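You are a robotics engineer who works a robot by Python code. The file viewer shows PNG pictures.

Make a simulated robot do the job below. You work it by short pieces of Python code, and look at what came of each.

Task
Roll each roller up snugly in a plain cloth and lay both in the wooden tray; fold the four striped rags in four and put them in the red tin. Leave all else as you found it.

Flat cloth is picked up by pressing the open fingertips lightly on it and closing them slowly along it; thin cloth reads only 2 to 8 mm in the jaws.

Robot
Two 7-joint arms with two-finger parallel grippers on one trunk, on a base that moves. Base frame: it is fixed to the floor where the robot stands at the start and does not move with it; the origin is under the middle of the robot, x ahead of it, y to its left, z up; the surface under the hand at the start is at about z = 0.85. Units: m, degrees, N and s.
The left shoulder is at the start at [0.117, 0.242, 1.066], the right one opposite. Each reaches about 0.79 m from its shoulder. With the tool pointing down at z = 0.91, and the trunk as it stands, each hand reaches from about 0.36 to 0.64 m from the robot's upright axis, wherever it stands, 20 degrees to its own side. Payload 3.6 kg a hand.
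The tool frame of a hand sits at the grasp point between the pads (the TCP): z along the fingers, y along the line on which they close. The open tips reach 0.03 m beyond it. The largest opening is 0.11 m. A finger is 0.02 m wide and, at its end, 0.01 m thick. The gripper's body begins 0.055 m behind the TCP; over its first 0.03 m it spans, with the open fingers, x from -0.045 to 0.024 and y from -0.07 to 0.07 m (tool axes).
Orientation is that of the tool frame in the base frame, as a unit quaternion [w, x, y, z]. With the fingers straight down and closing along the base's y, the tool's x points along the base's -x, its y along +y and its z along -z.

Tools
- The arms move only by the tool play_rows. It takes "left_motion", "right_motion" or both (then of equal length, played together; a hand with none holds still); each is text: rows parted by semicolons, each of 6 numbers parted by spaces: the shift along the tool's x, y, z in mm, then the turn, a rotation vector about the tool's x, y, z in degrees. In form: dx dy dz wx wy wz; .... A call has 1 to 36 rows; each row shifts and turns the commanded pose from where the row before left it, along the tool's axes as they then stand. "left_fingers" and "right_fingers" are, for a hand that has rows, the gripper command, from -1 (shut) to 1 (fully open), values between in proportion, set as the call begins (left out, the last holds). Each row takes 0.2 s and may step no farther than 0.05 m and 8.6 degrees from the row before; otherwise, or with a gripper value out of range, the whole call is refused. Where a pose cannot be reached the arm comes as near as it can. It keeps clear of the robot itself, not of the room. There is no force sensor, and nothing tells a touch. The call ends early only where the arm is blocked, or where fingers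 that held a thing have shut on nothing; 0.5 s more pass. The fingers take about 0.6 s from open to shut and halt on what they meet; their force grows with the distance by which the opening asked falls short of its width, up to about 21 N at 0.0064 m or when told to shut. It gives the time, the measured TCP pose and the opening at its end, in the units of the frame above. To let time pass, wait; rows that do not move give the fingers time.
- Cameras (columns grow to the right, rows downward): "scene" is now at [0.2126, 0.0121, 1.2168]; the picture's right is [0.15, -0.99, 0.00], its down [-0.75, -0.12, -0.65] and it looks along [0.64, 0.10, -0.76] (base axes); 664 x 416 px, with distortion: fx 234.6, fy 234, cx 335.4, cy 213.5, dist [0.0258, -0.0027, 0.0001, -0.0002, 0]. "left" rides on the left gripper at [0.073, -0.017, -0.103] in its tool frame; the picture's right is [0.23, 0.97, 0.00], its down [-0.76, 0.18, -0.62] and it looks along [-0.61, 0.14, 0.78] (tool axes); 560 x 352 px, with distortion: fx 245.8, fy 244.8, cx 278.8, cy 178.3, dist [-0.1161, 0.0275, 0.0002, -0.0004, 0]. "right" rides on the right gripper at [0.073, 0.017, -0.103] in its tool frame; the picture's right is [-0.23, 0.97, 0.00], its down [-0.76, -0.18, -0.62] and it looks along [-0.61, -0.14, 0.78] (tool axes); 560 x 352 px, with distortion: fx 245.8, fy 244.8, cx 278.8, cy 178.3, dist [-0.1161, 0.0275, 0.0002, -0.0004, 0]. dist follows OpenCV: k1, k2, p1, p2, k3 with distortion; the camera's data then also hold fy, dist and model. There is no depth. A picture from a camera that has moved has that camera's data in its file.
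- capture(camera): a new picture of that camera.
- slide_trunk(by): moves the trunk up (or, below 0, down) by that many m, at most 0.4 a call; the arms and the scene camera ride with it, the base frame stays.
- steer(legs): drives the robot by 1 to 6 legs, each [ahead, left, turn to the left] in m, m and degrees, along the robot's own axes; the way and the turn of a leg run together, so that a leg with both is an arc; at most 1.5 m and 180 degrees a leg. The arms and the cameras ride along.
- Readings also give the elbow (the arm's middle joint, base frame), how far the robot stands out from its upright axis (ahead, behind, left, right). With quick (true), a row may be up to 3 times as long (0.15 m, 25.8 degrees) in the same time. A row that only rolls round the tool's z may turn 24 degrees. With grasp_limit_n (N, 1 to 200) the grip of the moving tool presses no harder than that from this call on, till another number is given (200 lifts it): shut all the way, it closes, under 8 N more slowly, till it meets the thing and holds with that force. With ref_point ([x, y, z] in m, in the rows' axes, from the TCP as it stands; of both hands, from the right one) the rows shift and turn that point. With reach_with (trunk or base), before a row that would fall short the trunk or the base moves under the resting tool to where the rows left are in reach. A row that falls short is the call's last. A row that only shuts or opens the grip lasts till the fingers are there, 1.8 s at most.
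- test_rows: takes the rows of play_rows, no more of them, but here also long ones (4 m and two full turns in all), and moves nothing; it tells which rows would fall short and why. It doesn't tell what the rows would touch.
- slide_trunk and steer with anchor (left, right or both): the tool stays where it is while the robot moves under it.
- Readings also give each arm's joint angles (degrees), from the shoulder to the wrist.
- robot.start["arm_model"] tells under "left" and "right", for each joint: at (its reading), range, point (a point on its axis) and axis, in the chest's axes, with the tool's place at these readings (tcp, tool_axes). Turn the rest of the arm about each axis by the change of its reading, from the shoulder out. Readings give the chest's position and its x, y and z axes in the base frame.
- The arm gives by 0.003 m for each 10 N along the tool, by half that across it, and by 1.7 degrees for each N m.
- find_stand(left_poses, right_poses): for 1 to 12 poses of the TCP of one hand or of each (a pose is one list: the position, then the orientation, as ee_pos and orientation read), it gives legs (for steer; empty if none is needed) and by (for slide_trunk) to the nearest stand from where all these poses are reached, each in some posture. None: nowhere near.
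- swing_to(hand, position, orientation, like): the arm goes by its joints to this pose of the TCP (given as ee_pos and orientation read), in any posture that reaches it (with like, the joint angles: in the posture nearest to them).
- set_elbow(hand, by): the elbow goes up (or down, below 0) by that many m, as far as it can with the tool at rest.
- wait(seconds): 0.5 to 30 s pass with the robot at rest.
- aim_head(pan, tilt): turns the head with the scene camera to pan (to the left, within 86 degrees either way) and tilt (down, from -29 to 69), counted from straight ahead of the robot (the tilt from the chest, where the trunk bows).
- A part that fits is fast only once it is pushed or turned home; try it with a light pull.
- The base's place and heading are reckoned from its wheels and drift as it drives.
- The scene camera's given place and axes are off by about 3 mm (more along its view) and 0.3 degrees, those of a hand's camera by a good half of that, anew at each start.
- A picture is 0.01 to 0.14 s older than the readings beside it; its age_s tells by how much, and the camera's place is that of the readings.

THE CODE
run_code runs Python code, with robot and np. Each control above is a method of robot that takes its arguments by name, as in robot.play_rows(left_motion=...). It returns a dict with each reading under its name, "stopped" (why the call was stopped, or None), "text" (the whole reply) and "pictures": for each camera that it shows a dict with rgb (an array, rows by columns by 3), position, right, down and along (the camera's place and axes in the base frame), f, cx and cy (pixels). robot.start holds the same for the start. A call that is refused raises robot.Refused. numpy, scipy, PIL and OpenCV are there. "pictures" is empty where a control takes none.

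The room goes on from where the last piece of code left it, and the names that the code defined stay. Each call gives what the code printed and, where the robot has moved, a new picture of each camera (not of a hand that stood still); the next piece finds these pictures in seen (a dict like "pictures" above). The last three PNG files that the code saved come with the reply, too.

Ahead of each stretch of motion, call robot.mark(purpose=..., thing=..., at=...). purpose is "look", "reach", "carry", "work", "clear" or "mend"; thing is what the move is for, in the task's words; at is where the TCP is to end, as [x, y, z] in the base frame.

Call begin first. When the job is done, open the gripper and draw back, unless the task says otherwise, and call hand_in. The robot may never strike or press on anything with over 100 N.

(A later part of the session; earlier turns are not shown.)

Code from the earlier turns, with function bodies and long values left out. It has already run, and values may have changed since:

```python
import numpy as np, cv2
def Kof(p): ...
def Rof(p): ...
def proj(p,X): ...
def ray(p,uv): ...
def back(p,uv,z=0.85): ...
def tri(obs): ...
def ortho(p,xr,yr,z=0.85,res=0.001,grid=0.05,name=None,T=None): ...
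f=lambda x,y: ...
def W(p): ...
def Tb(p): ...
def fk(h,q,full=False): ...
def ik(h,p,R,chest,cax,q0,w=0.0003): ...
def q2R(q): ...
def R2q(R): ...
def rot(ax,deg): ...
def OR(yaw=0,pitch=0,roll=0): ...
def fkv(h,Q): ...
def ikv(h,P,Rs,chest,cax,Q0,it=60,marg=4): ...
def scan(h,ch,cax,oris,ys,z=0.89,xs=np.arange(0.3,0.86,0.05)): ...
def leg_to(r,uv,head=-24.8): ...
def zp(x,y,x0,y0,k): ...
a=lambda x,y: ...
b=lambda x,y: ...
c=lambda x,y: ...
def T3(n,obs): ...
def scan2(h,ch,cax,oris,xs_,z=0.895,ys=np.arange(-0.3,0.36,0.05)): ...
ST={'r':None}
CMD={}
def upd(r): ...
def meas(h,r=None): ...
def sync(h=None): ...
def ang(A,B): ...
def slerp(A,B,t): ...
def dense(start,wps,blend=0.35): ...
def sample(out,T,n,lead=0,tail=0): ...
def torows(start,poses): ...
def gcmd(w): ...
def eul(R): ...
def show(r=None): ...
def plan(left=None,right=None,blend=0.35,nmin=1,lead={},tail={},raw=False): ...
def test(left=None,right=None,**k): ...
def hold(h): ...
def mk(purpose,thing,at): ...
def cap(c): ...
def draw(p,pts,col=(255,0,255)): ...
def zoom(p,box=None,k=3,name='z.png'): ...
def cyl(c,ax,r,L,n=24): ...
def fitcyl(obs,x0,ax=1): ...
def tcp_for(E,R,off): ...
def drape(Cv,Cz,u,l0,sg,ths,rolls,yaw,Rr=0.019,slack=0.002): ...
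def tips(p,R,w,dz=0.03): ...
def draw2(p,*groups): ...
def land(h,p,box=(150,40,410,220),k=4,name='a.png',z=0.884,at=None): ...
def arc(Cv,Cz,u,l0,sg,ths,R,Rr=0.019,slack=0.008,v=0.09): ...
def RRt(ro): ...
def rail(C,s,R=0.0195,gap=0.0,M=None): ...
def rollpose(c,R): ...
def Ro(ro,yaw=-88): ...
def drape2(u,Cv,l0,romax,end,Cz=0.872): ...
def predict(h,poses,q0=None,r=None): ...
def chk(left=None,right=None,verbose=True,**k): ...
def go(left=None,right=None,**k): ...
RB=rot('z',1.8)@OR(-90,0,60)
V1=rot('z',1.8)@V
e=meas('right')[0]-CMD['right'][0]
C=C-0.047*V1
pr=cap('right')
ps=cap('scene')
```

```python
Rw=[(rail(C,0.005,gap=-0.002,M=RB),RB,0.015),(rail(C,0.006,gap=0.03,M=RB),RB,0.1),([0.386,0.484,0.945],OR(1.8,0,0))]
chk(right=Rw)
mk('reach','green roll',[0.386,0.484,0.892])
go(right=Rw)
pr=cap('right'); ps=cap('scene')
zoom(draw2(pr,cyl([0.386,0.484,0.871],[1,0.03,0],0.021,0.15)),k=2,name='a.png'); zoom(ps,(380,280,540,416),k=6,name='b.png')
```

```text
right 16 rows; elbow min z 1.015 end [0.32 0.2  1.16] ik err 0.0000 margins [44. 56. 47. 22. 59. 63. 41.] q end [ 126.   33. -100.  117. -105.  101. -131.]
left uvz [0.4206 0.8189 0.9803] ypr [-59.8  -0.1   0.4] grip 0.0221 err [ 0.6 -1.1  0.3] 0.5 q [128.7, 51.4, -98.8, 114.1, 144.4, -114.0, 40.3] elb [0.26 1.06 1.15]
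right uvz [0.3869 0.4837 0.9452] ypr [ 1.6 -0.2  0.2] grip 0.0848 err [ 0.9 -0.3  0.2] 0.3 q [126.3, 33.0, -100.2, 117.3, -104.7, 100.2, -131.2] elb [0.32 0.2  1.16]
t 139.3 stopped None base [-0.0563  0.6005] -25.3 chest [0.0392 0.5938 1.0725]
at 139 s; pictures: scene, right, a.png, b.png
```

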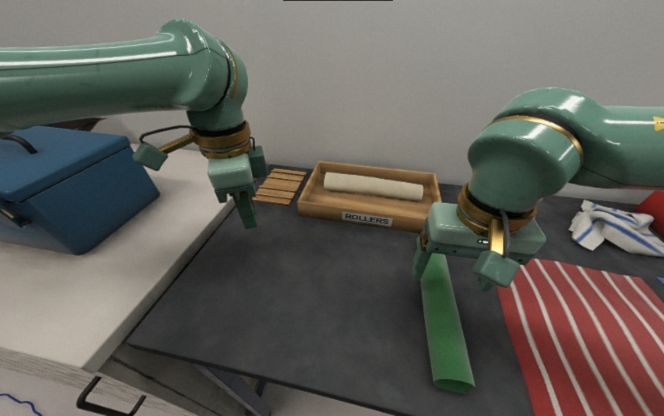

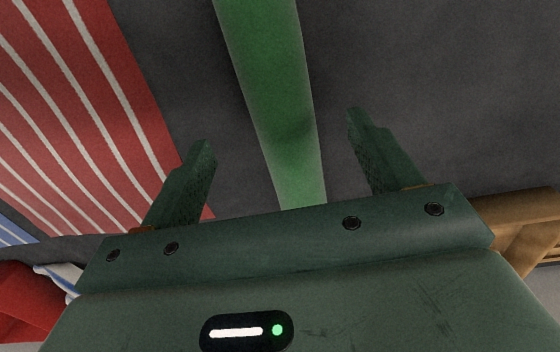

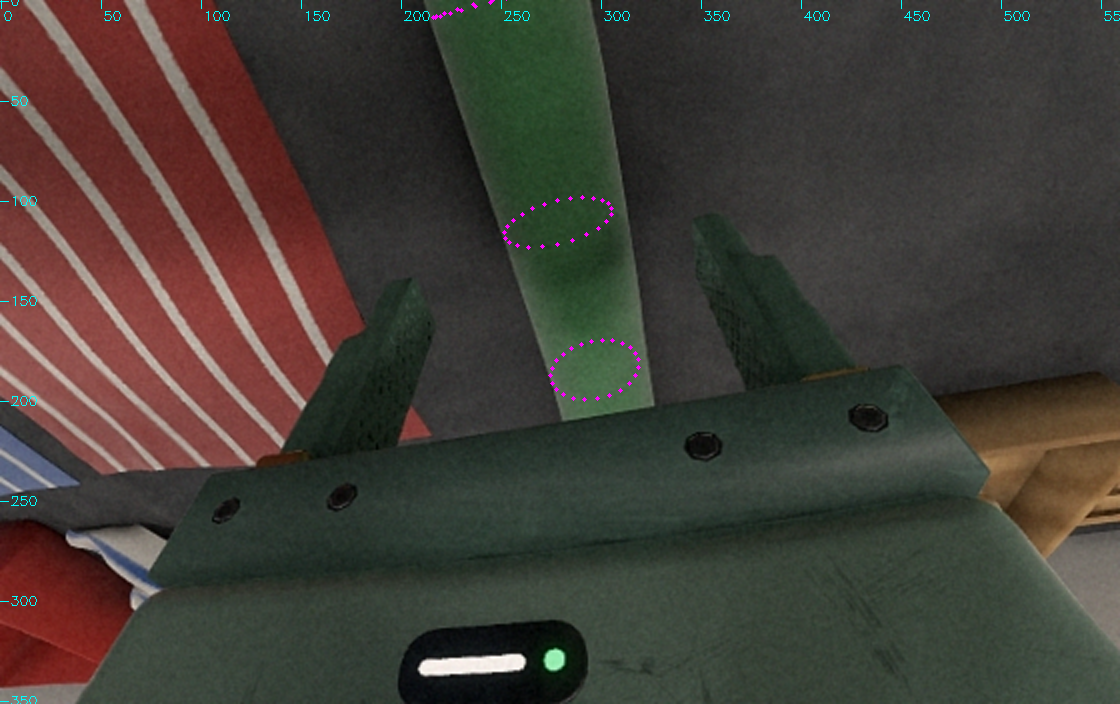

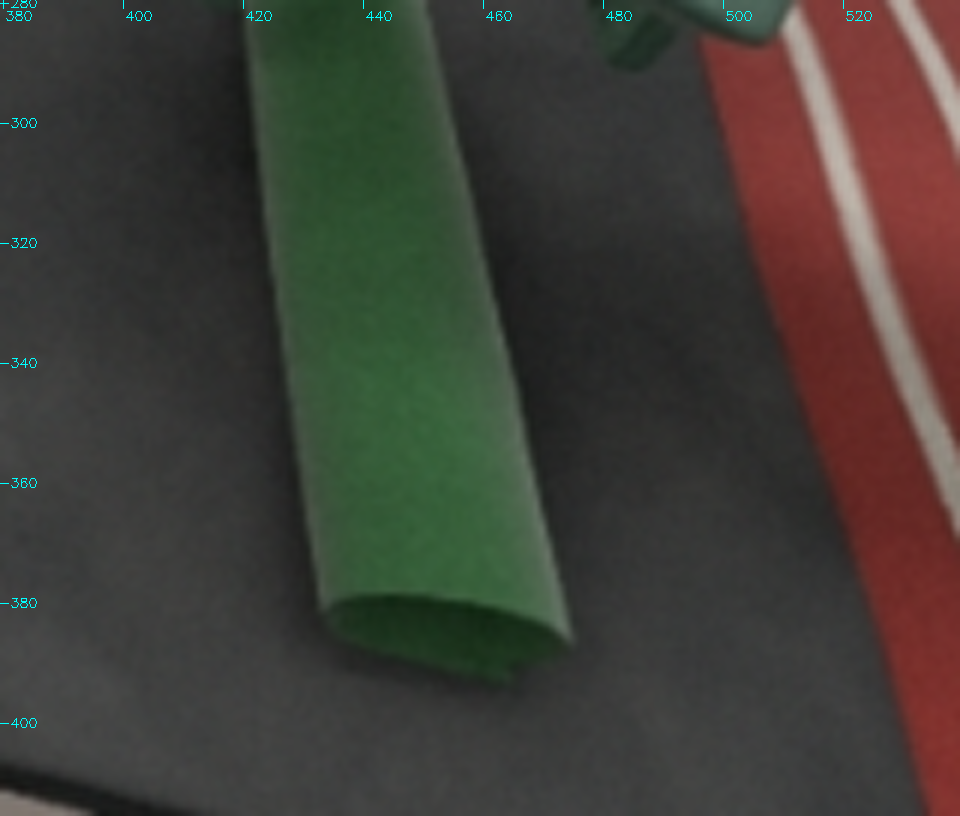

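```python
go(right=[([0.386,0.487,0.92],None,0.12),([0.386,0.487,0.8915],None,0.08)],rg=0.068,quiet=True)
go(right=hold('right'),rg=0)
zoom(ps,(280,140,460,240),k=7,name='a.png'); ortho(ps,(0.5,0.8),(0.42,0.82),z=0.893,res=0.0005,T=W,name='b.png',grid=0.02)
for pt in (5,10):
    RP=OR(-90,pt,0); Rw=[([0.386,0.487,0.965],OR(-2,0,0),0.12),(rollpose([0.57,0.61,0.95],RP),RP,0.18),(rollpose([0.604,0.618,0.878],RP),RP,0.1)]
    chk(right=Rw)
```

```text
left uvz [0.4207 0.8191 0.9803] ypr [-59.8  -0.3   0.3] grip 0.0221 err [ 0.7 -0.9  0.3] 0.5 q [128.7, 51.4, -98.8, 114.1, 144.4, -114.0, 40.3] elb [0.26 1.06 1.15]
right uvz [0.387  0.4875 0.8908] ypr [ 2.  -0.2  0.1] grip 0.0368 err [ 1.   0.5 -0.7] 0.3 q [120.1, 32.0, -103.6, 118.4, -110.0, 94.7, -126.9] elb [0.33 0.21 1.13]
t 141.7 stopped None base [-0.0563  0.6005] -25.3 chest [0.0394 0.5939 1.0725]
right 17 rows; elbow min z 1.091 end [0.35 0.44 1.09] ik err 0.0000 margins [43. 11. 45. 26. 53. 57. 44.] q end [ 111.  -12. -102.   32. -111.  102.  -79.]
right 17 rows; elbow min z 1.095 end [0.36 0.41 1.09] ik err 0.0000 margins [43. 16. 45. 26. 48. 61. 44.] q end [ 112.   -7. -100.   45. -116.   97.  -68.]
at 142 s; pictures: scene, right, a.png, b.png
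```

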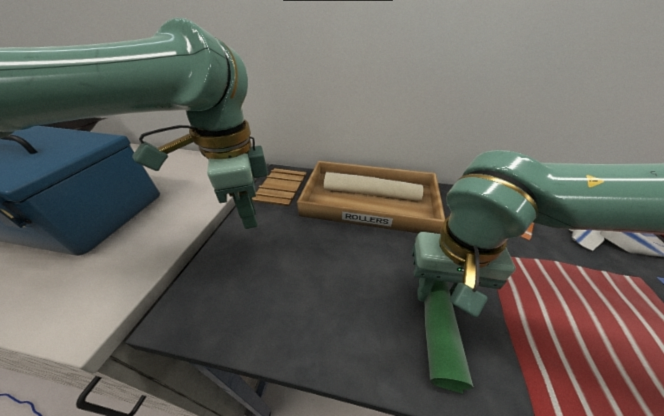

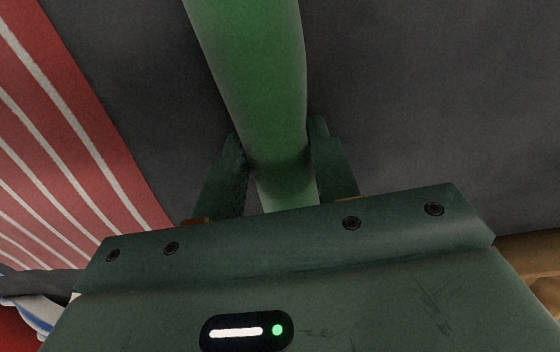

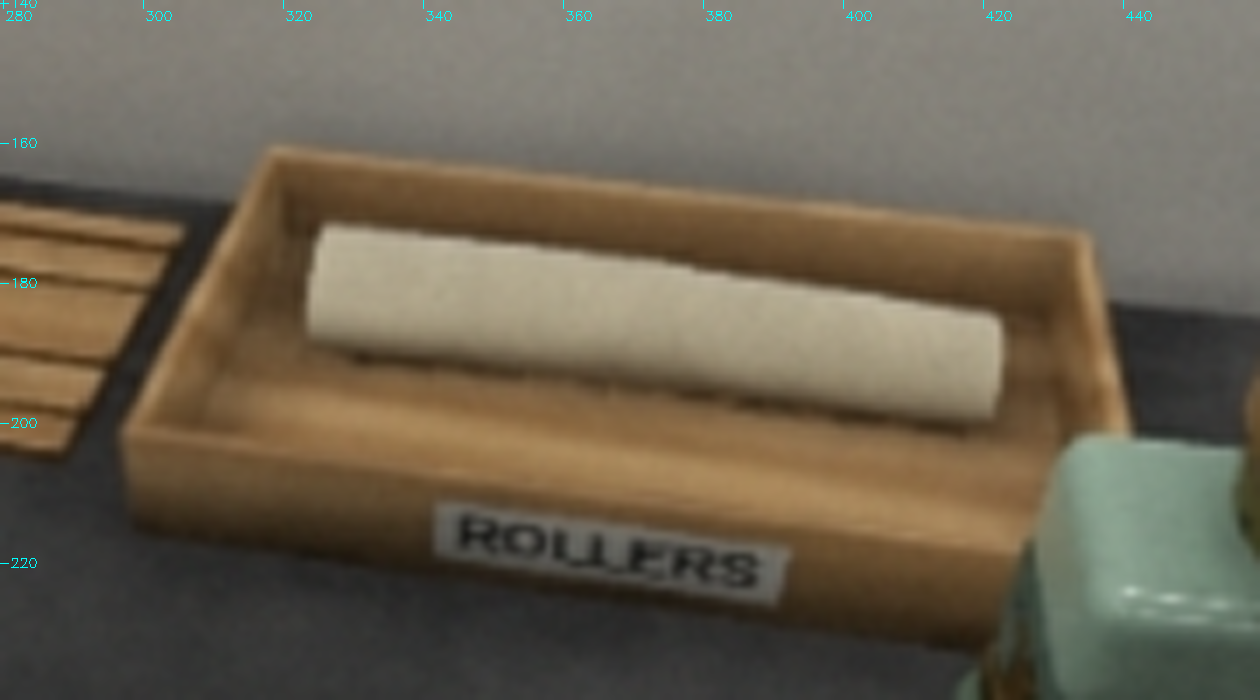

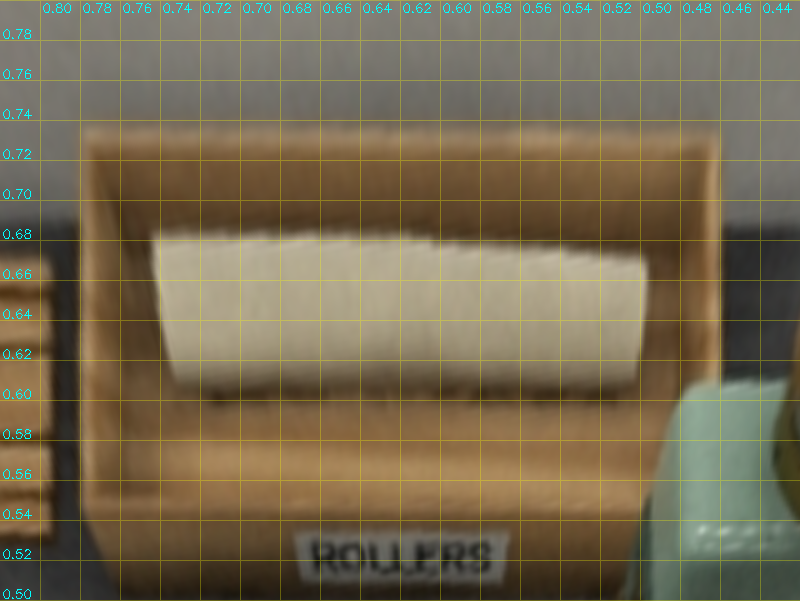

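```python
RP=OR(-90,5,0)
mk('carry','green roll into wooden tray',rollpose([0.602,0.620,0.879],RP))
go(right=[([0.386,0.487,0.965],OR(-2,0,0),0.12),(rollpose([0.585,0.615,0.955],RP),RP,0.18),(rollpose([0.594,0.620,0.897],RP),RP,0.09),(rollpose([0.602,0.620,0.884],RP),RP,0.04),(rollpose([0.602,0.620,0.8775],RP),RP,0.025)])
ps=cap('scene'); zoom(ps,(280,120,480,250),k=6,name='a.png'); zoom(cap('right'),k=2,name='b.png')
```

```text
left uvz [0.421  0.8192 0.9801] ypr [-59.8  -0.3   0.3] grip 0.0221 err [ 1.  -0.8  0.1] 0.5 q [128.7, 51.4, -98.8, 114.1, 144.4, -114.0, 40.3] elb [0.26 1.06 1.15]
right uvz [0.6011 0.621  0.8976] ypr [-90.1   5.    0.1] grip 0.0368 err [ 1.   1.  -0.8] 0.2 q [111.6, -12.5, -102.8, 31.9, -109.6, 101.1, -78.0] elb [0.35 0.44 1.09]
t 146.1 stopped None base [-0.0562  0.6004] -25.3 chest [0.0397 0.594  1.0724]
at 146 s; pictures: scene, right, a.png, b.png
```

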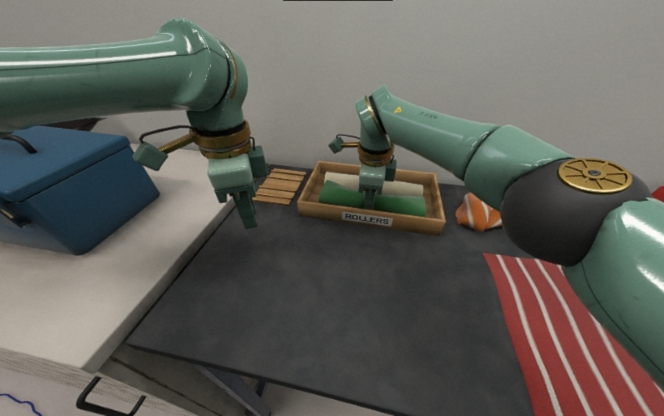

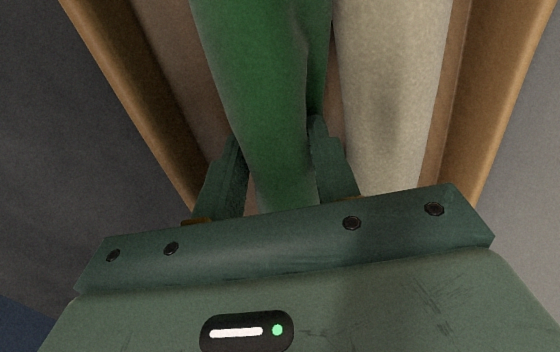

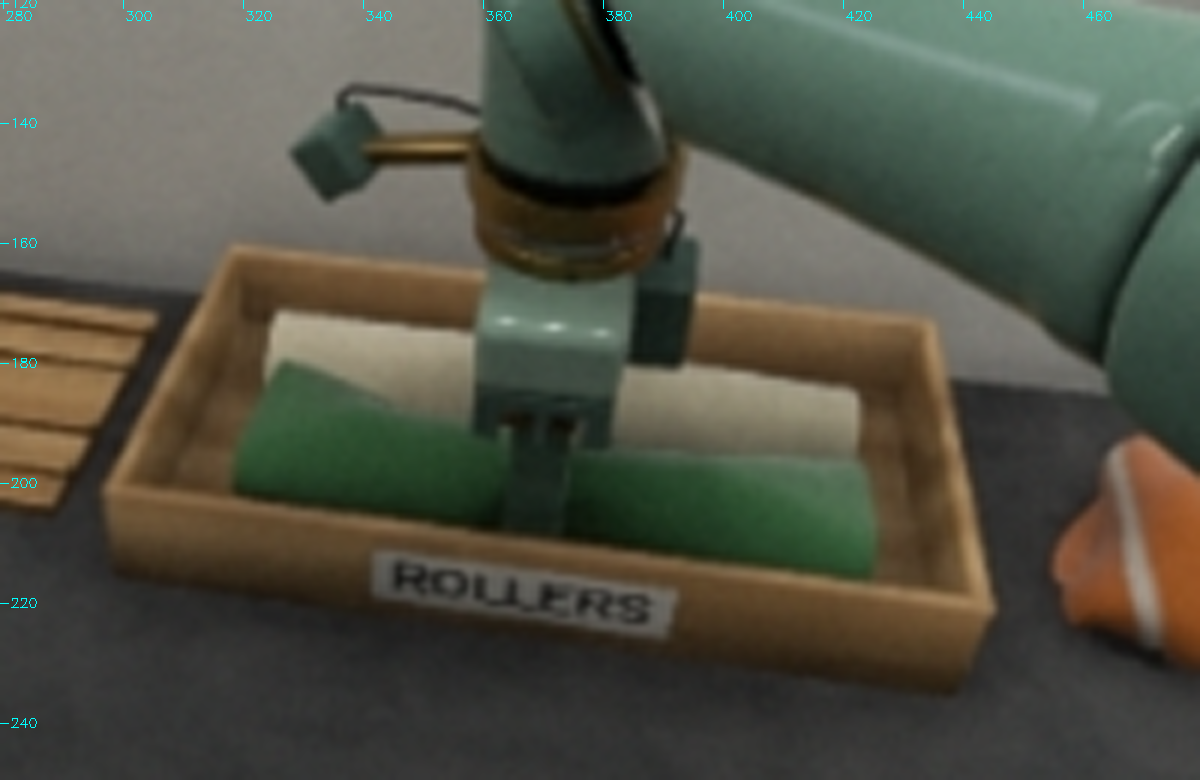

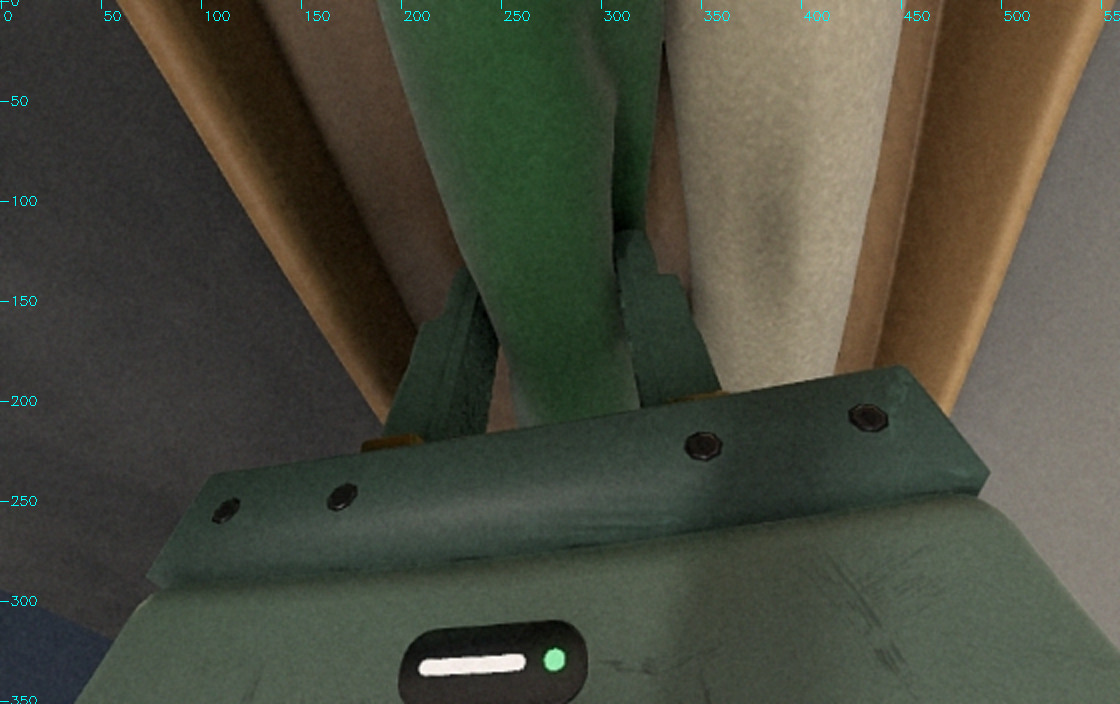

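```python
pl=cap('left'); zoom(pl,k=2,name='a.png'); pr=cap('right')
q=dict(pr); q['rgb']=np.clip((pr['rgb']/255.)**0.6*300,0,255).astype(np.uint8); zoom(q,(170,0,420,220),k=4,name='b.png')
q=dict(ps); q['rgb']=np.clip((ps['rgb']/255.)**0.6*300,0,255).astype(np.uint8); zoom(q,(305,160,440,225),k=9,name='c.png')
```

```text
at 146 s; pictures: a.png, b.png, c.png
```

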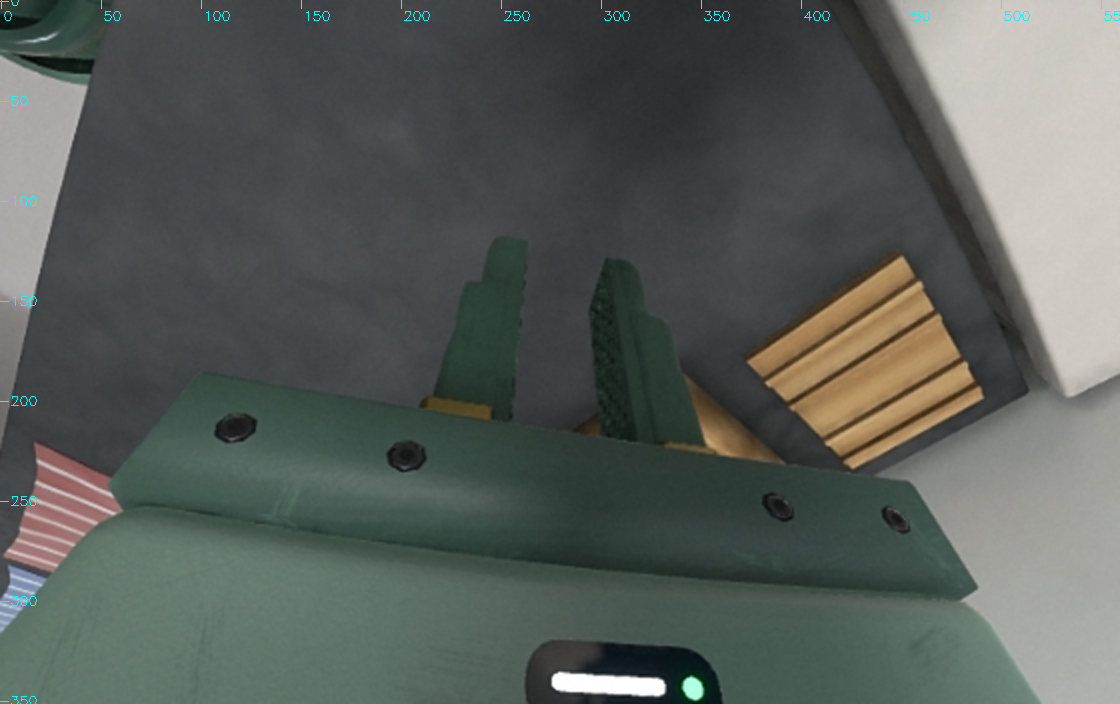

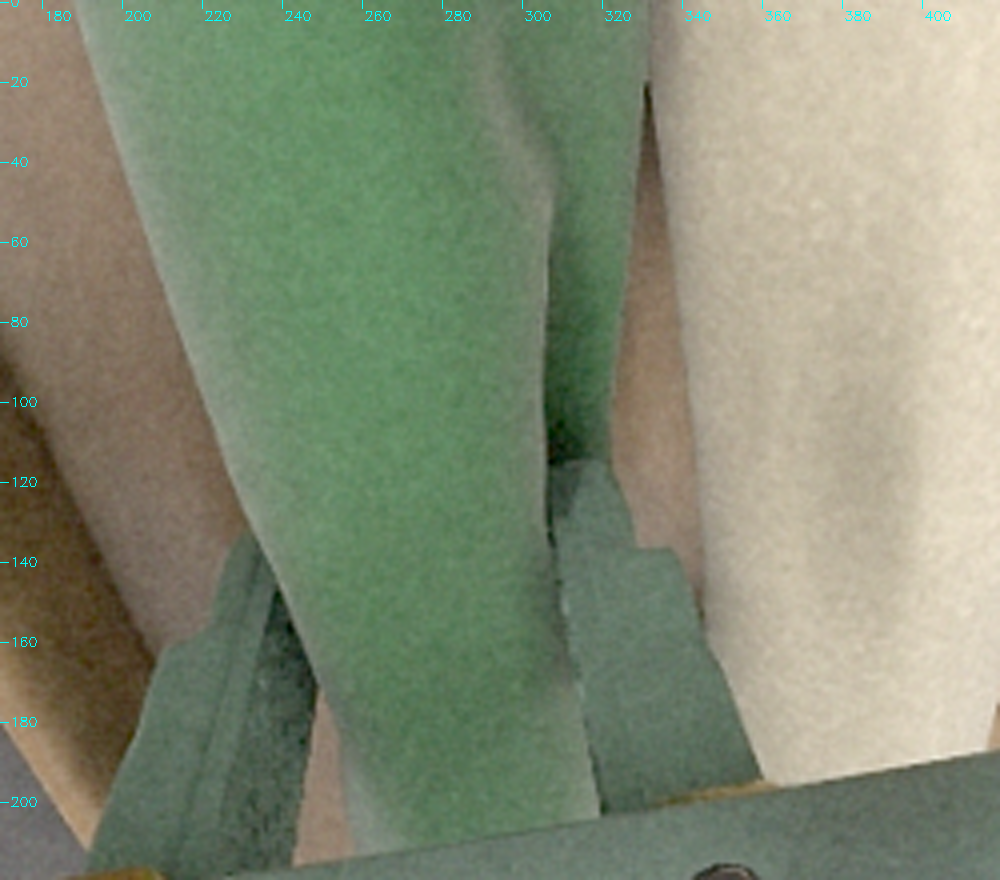

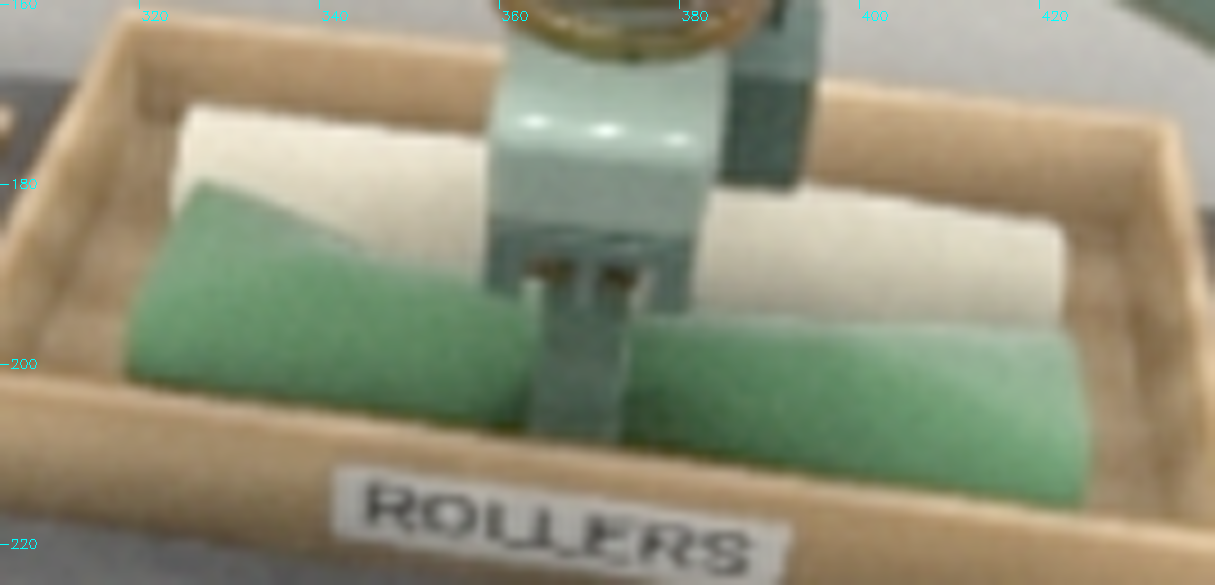

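```python
mk('mend','green roll in wooden tray',rollpose([0.610,0.620,0.877],RP))
go(right=[(rollpose([0.600,0.620,0.905],RP),RP,0.08),(rollpose([0.580,0.620,0.922],RP),RP,0.08)])
ps=cap('scene'); zoom(ps,(280,120,480,250),k=6,name='a.png'); pr=cap('right')
q=dict(pr); q['rgb']=np.clip((pr['rgb']/255.)**0.6*300,0,255).astype(np.uint8); zoom(q,(100,0,460,220),k=3,name='b.png')
```

```text
left uvz [0.4209 0.8191 0.9801] ypr [-59.8  -0.3   0.3] grip 0.0221 err [ 0.9 -0.9  0.1] 0.5 q [128.7, 51.5, -98.8, 114.1, 144.4, -114.0, 40.2] elb [0.26 1.06 1.15]
right uvz [0.5789 0.62   0.9431] ypr [-90.1   4.9  -0. ] grip 0.0368 err [0.8 0.  0.2] 0.2 q [117.8, -7.0, -101.5, 45.2, -108.9, 104.4, -72.1] elb [0.36 0.42 1.13]
t 147.3 stopped None base [-0.0562  0.6004] -25.3 chest [0.0396 0.594  1.0724]
at 148 s; pictures: scene, right, a.png, b.png
```

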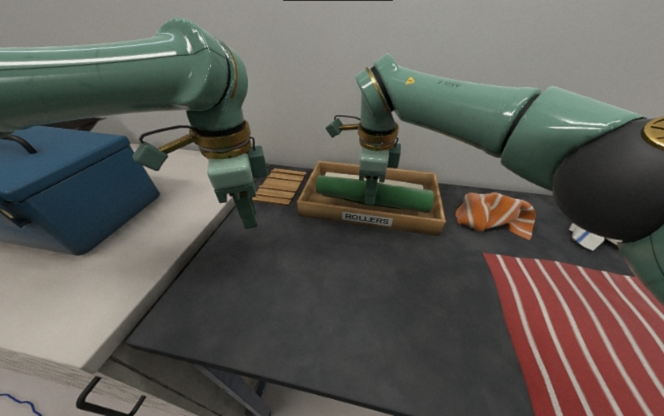

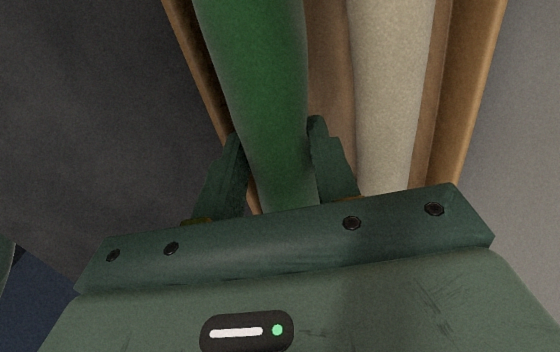

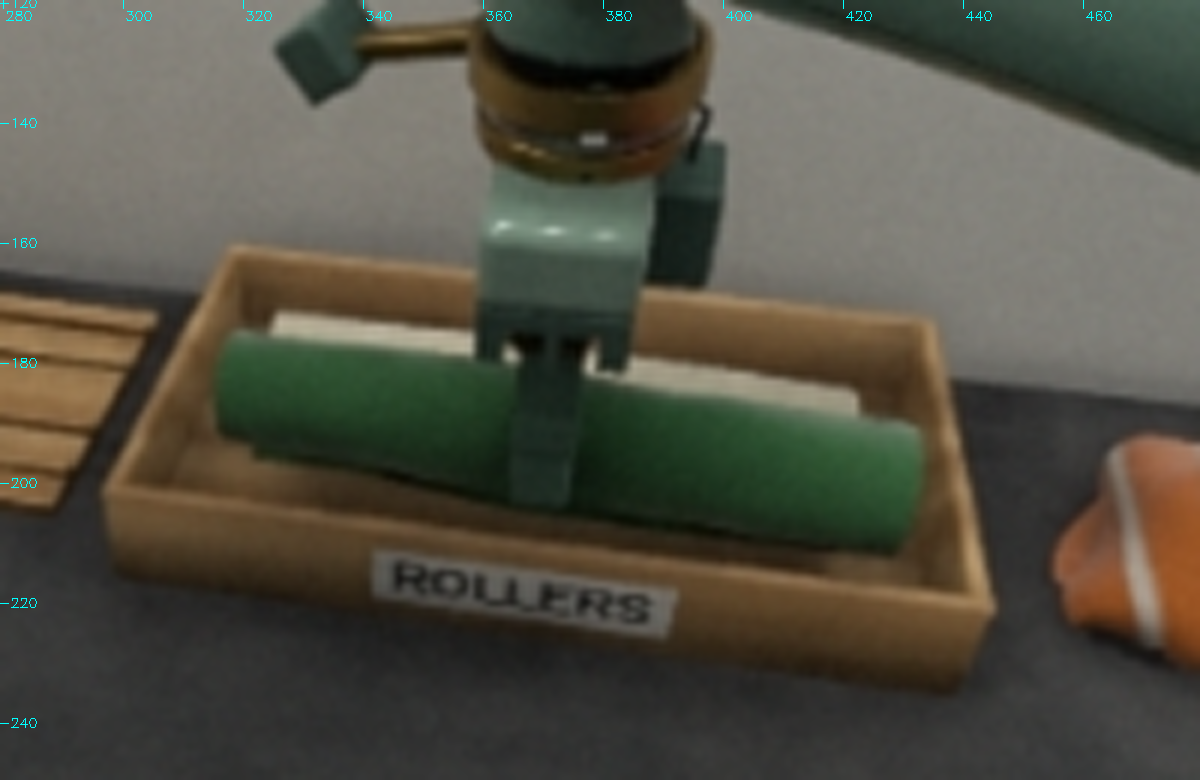

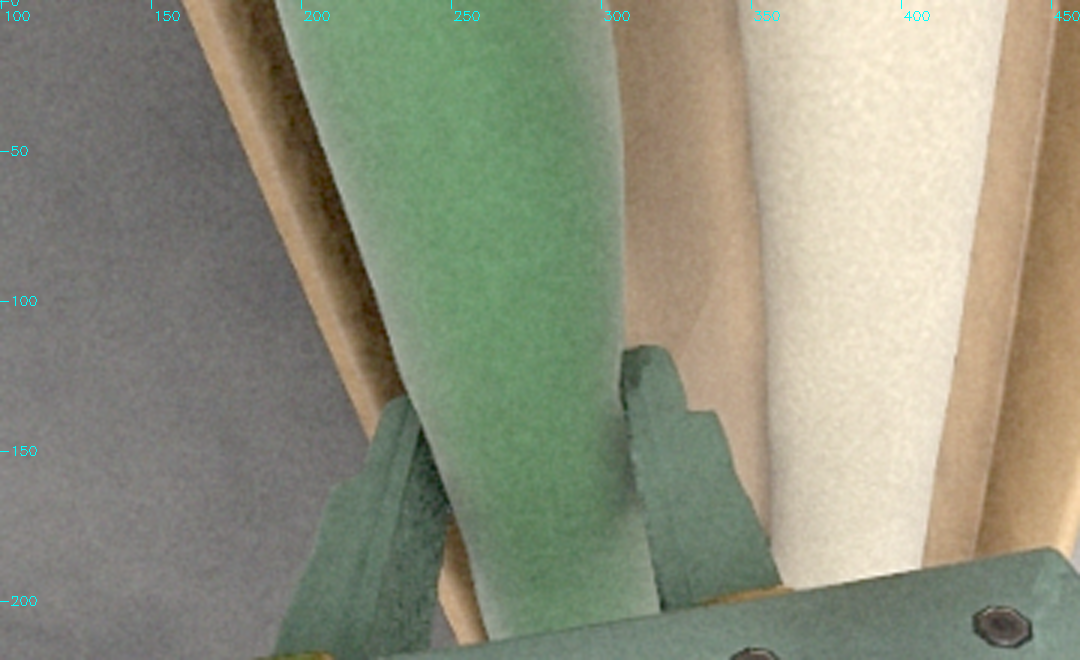

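```python
go(right=[(rollpose([0.580,0.620,0.906],RP),RP,0.05),(rollpose([0.586,0.620,0.899],RP),RP,0.04),(rollpose([0.600,0.620,0.890],RP),RP,0.035),(rollpose([0.611,0.620,0.881],RP),RP,0.03),(rollpose([0.611,0.620,0.8755],RP),RP,0.02)])
ps=cap('scene'); zoom(ps,(280,120,480,250),k=6,name='a.png'); pr=cap('right')
q=dict(pr); q['rgb']=np.clip((pr['rgb']/255.)**0.6*300,0,255).astype(np.uint8); zoom(q,(100,0,460,220),k=3,name='b.png')
```

```text
left uvz [0.4206 0.8192 0.9804] ypr [-59.8  -0.1   0.4] grip 0.0221 err [ 0.6 -0.8  0.4] 0.5 q [128.7, 51.4, -98.8, 114.1, 144.4, -114.0, 40.3] elb [0.26 1.06 1.15]
right uvz [0.61   0.6207 0.8976] ypr [-90.1   5.    0.2] grip 0.0368 err [0.8 0.7 1.2] 0.2 q [110.4, -17.4, -104.0, 20.7, -108.7, 102.3, -84.7] elb [0.35 0.47 1.08]
t 150.4 stopped None base [-0.0562  0.6004] -25.3 chest [0.0392 0.594  1.0726]
at 150 s; pictures: scene, right, a.png, b.png
```

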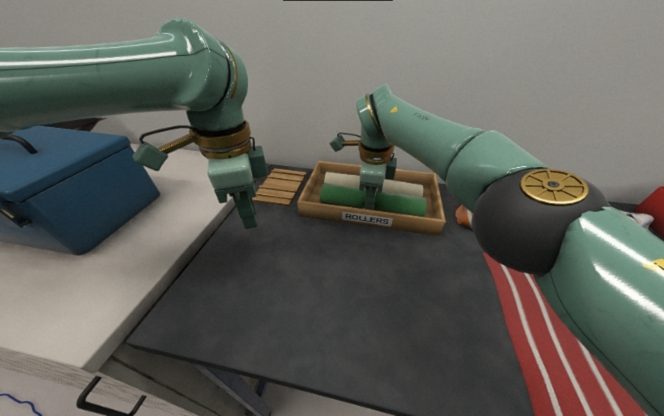

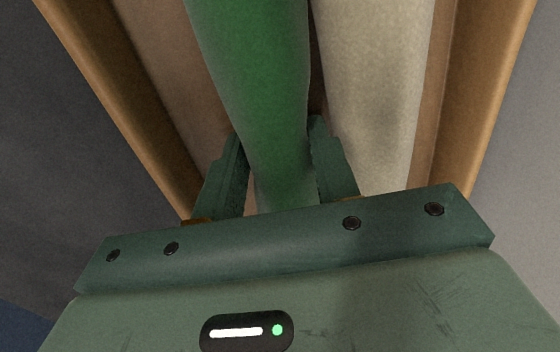

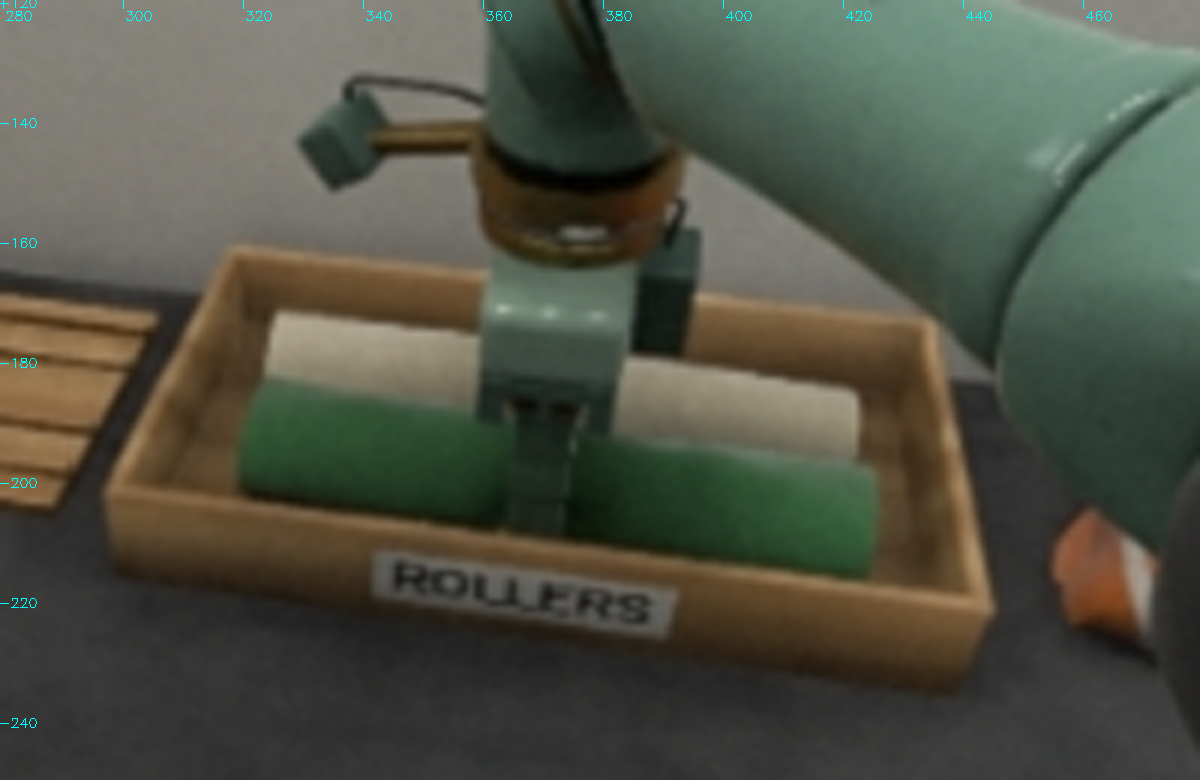

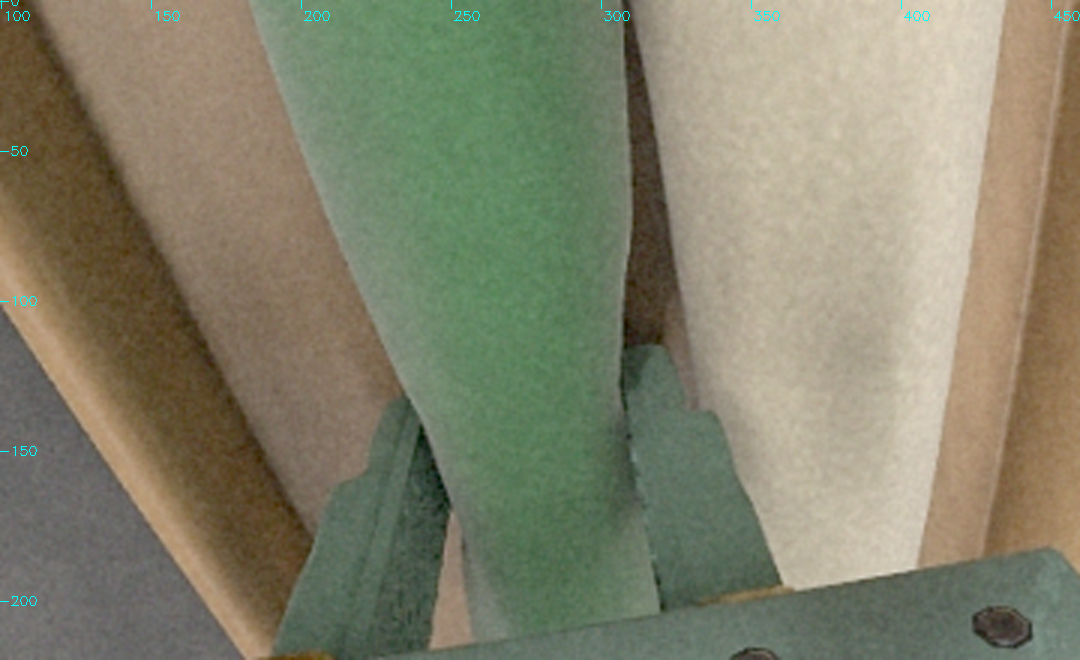

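```python
mk('clear','green roll',[0.58,0.62,0.99])
go(right=[(rollpose([0.609,0.620,0.8765],RP),RP,0.02)],rg=0.05,nmin=2,quiet=True)
go(right=[(rollpose([0.607,0.620,0.91],RP),RP,0.06),(rollpose([0.585,0.615,0.975],RP),RP,0.15)])
ps=cap('scene'); zoom(ps,(280,120,480,250),k=6,name='a.png'); pr=cap('right')
q=dict(pr); q['rgb']=np.clip((pr['rgb']/255.)**0.6*300,0,255).astype(np.uint8); zoom(q,(100,0,500,240),k=3,name='b.png')
```

```text
left uvz [0.4208 0.8192 0.98  ] ypr [-59.8  -0.3   0.3] grip 0.0221 err [ 0.8 -0.8  0. ] 0.5 q [128.7, 51.5, -98.8, 114.1, 144.4, -114.0, 40.2] elb [0.26 1.06 1.15]
right uvz [0.5839 0.6157 0.9957] ypr [-90.    5.    0.1] grip 0.0499 err [ 0.7  0.7 -0.2] 0.1 q [123.0, -9.6, -102.6, 37.6, -106.7, 110.7, -80.4] elb [0.35 0.43 1.15]
t 152.6 stopped None base [-0.0563  0.6005] -25.3 chest [0.0394 0.594  1.0724]
at 153 s; pictures: scene, right, a.png, b.png
```

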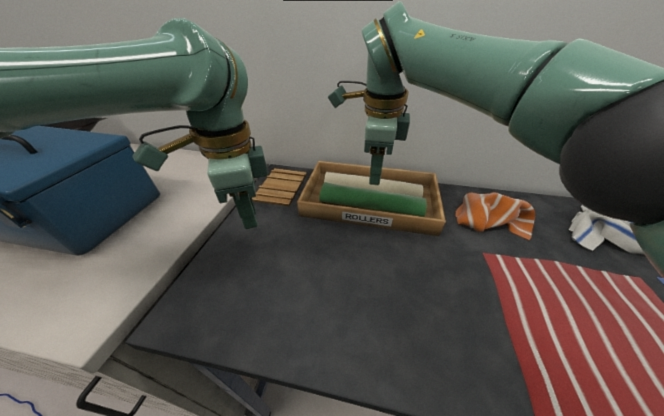

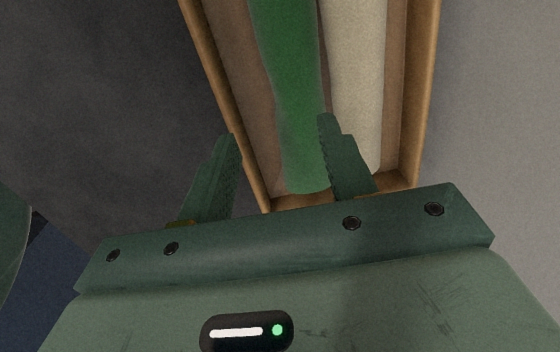

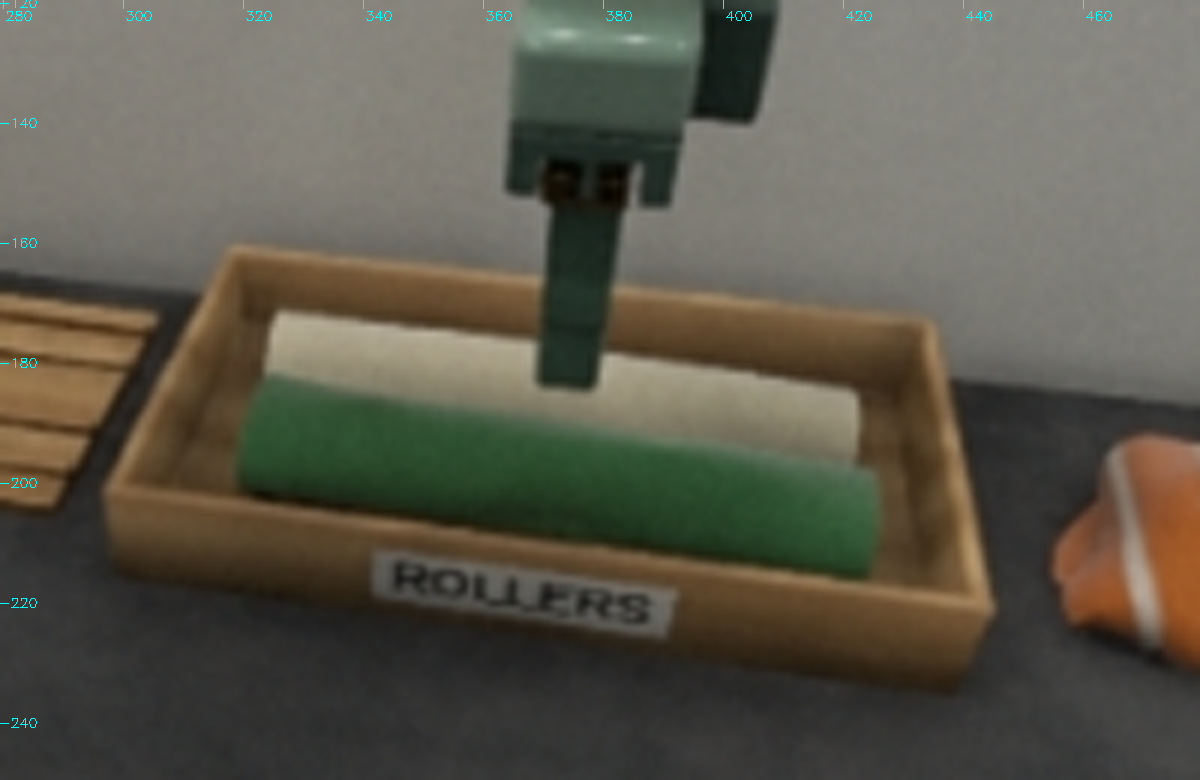

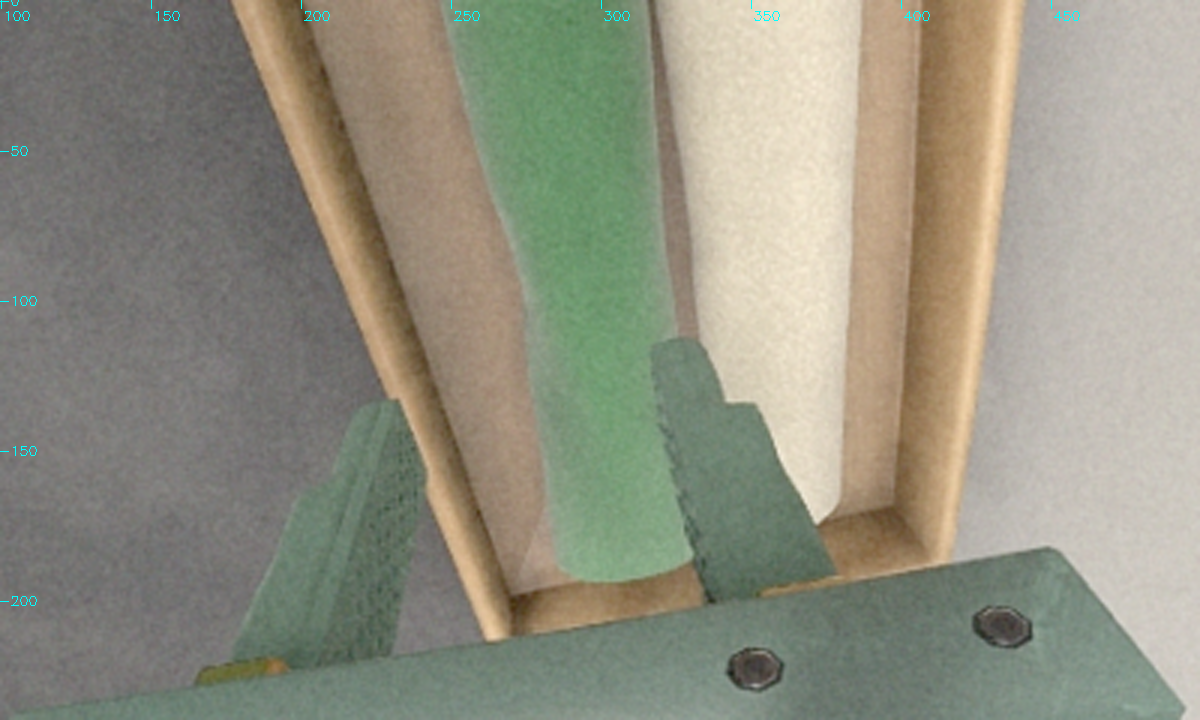

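```python
ortho(pr,(0.53,0.75),(0.45,0.75),z=0.878,res=0.0004,T=W,name='c.png',grid=0.01)
lg_=leg_to(ST['r'],(-0.10,0.25)); print(lg_)
mk('reach','red striped rag',[0.28,0.15,0.95])
r=upd(robot.steer(legs=[lg_])); r=upd(robot.aim_head(pan=0,tilt=50)); sync(); show()
ps=cap('scene'); zoom(ps,name='a.png'); ortho(ps,(0.2,0.8),(-0.25,0.55),z=0.852,res=0.0006,T=W,name='b.png')
```

```text
[-0.042209787564583656, -0.3506676547650031, 0.5]
left uvz [0.375  0.4721 0.9802] ypr [-59.2  -0.3   0.3] grip 0.0221 err [0. 0. 0.] 0.0 q [128.7, 51.4, -98.8, 114.1, 144.4, -114.0, 40.3] elb [0.21 0.71 1.15]
right uvz [0.5408 0.2698 0.9954] ypr [-89.4   4.9   0.2] grip 0.0499 err [0. 0. 0.] 0.0 q [123.0, -9.7, -102.8, 37.1, -106.7, 110.9, -80.8] elb [0.31 0.08 1.15]
t 156.1 stopped None base [-0.1     0.2445] -24.7 chest [-0.0044  0.2431  1.0724]
at 156 s; pictures: scene, right, left, c.png, a.png, b.png
```

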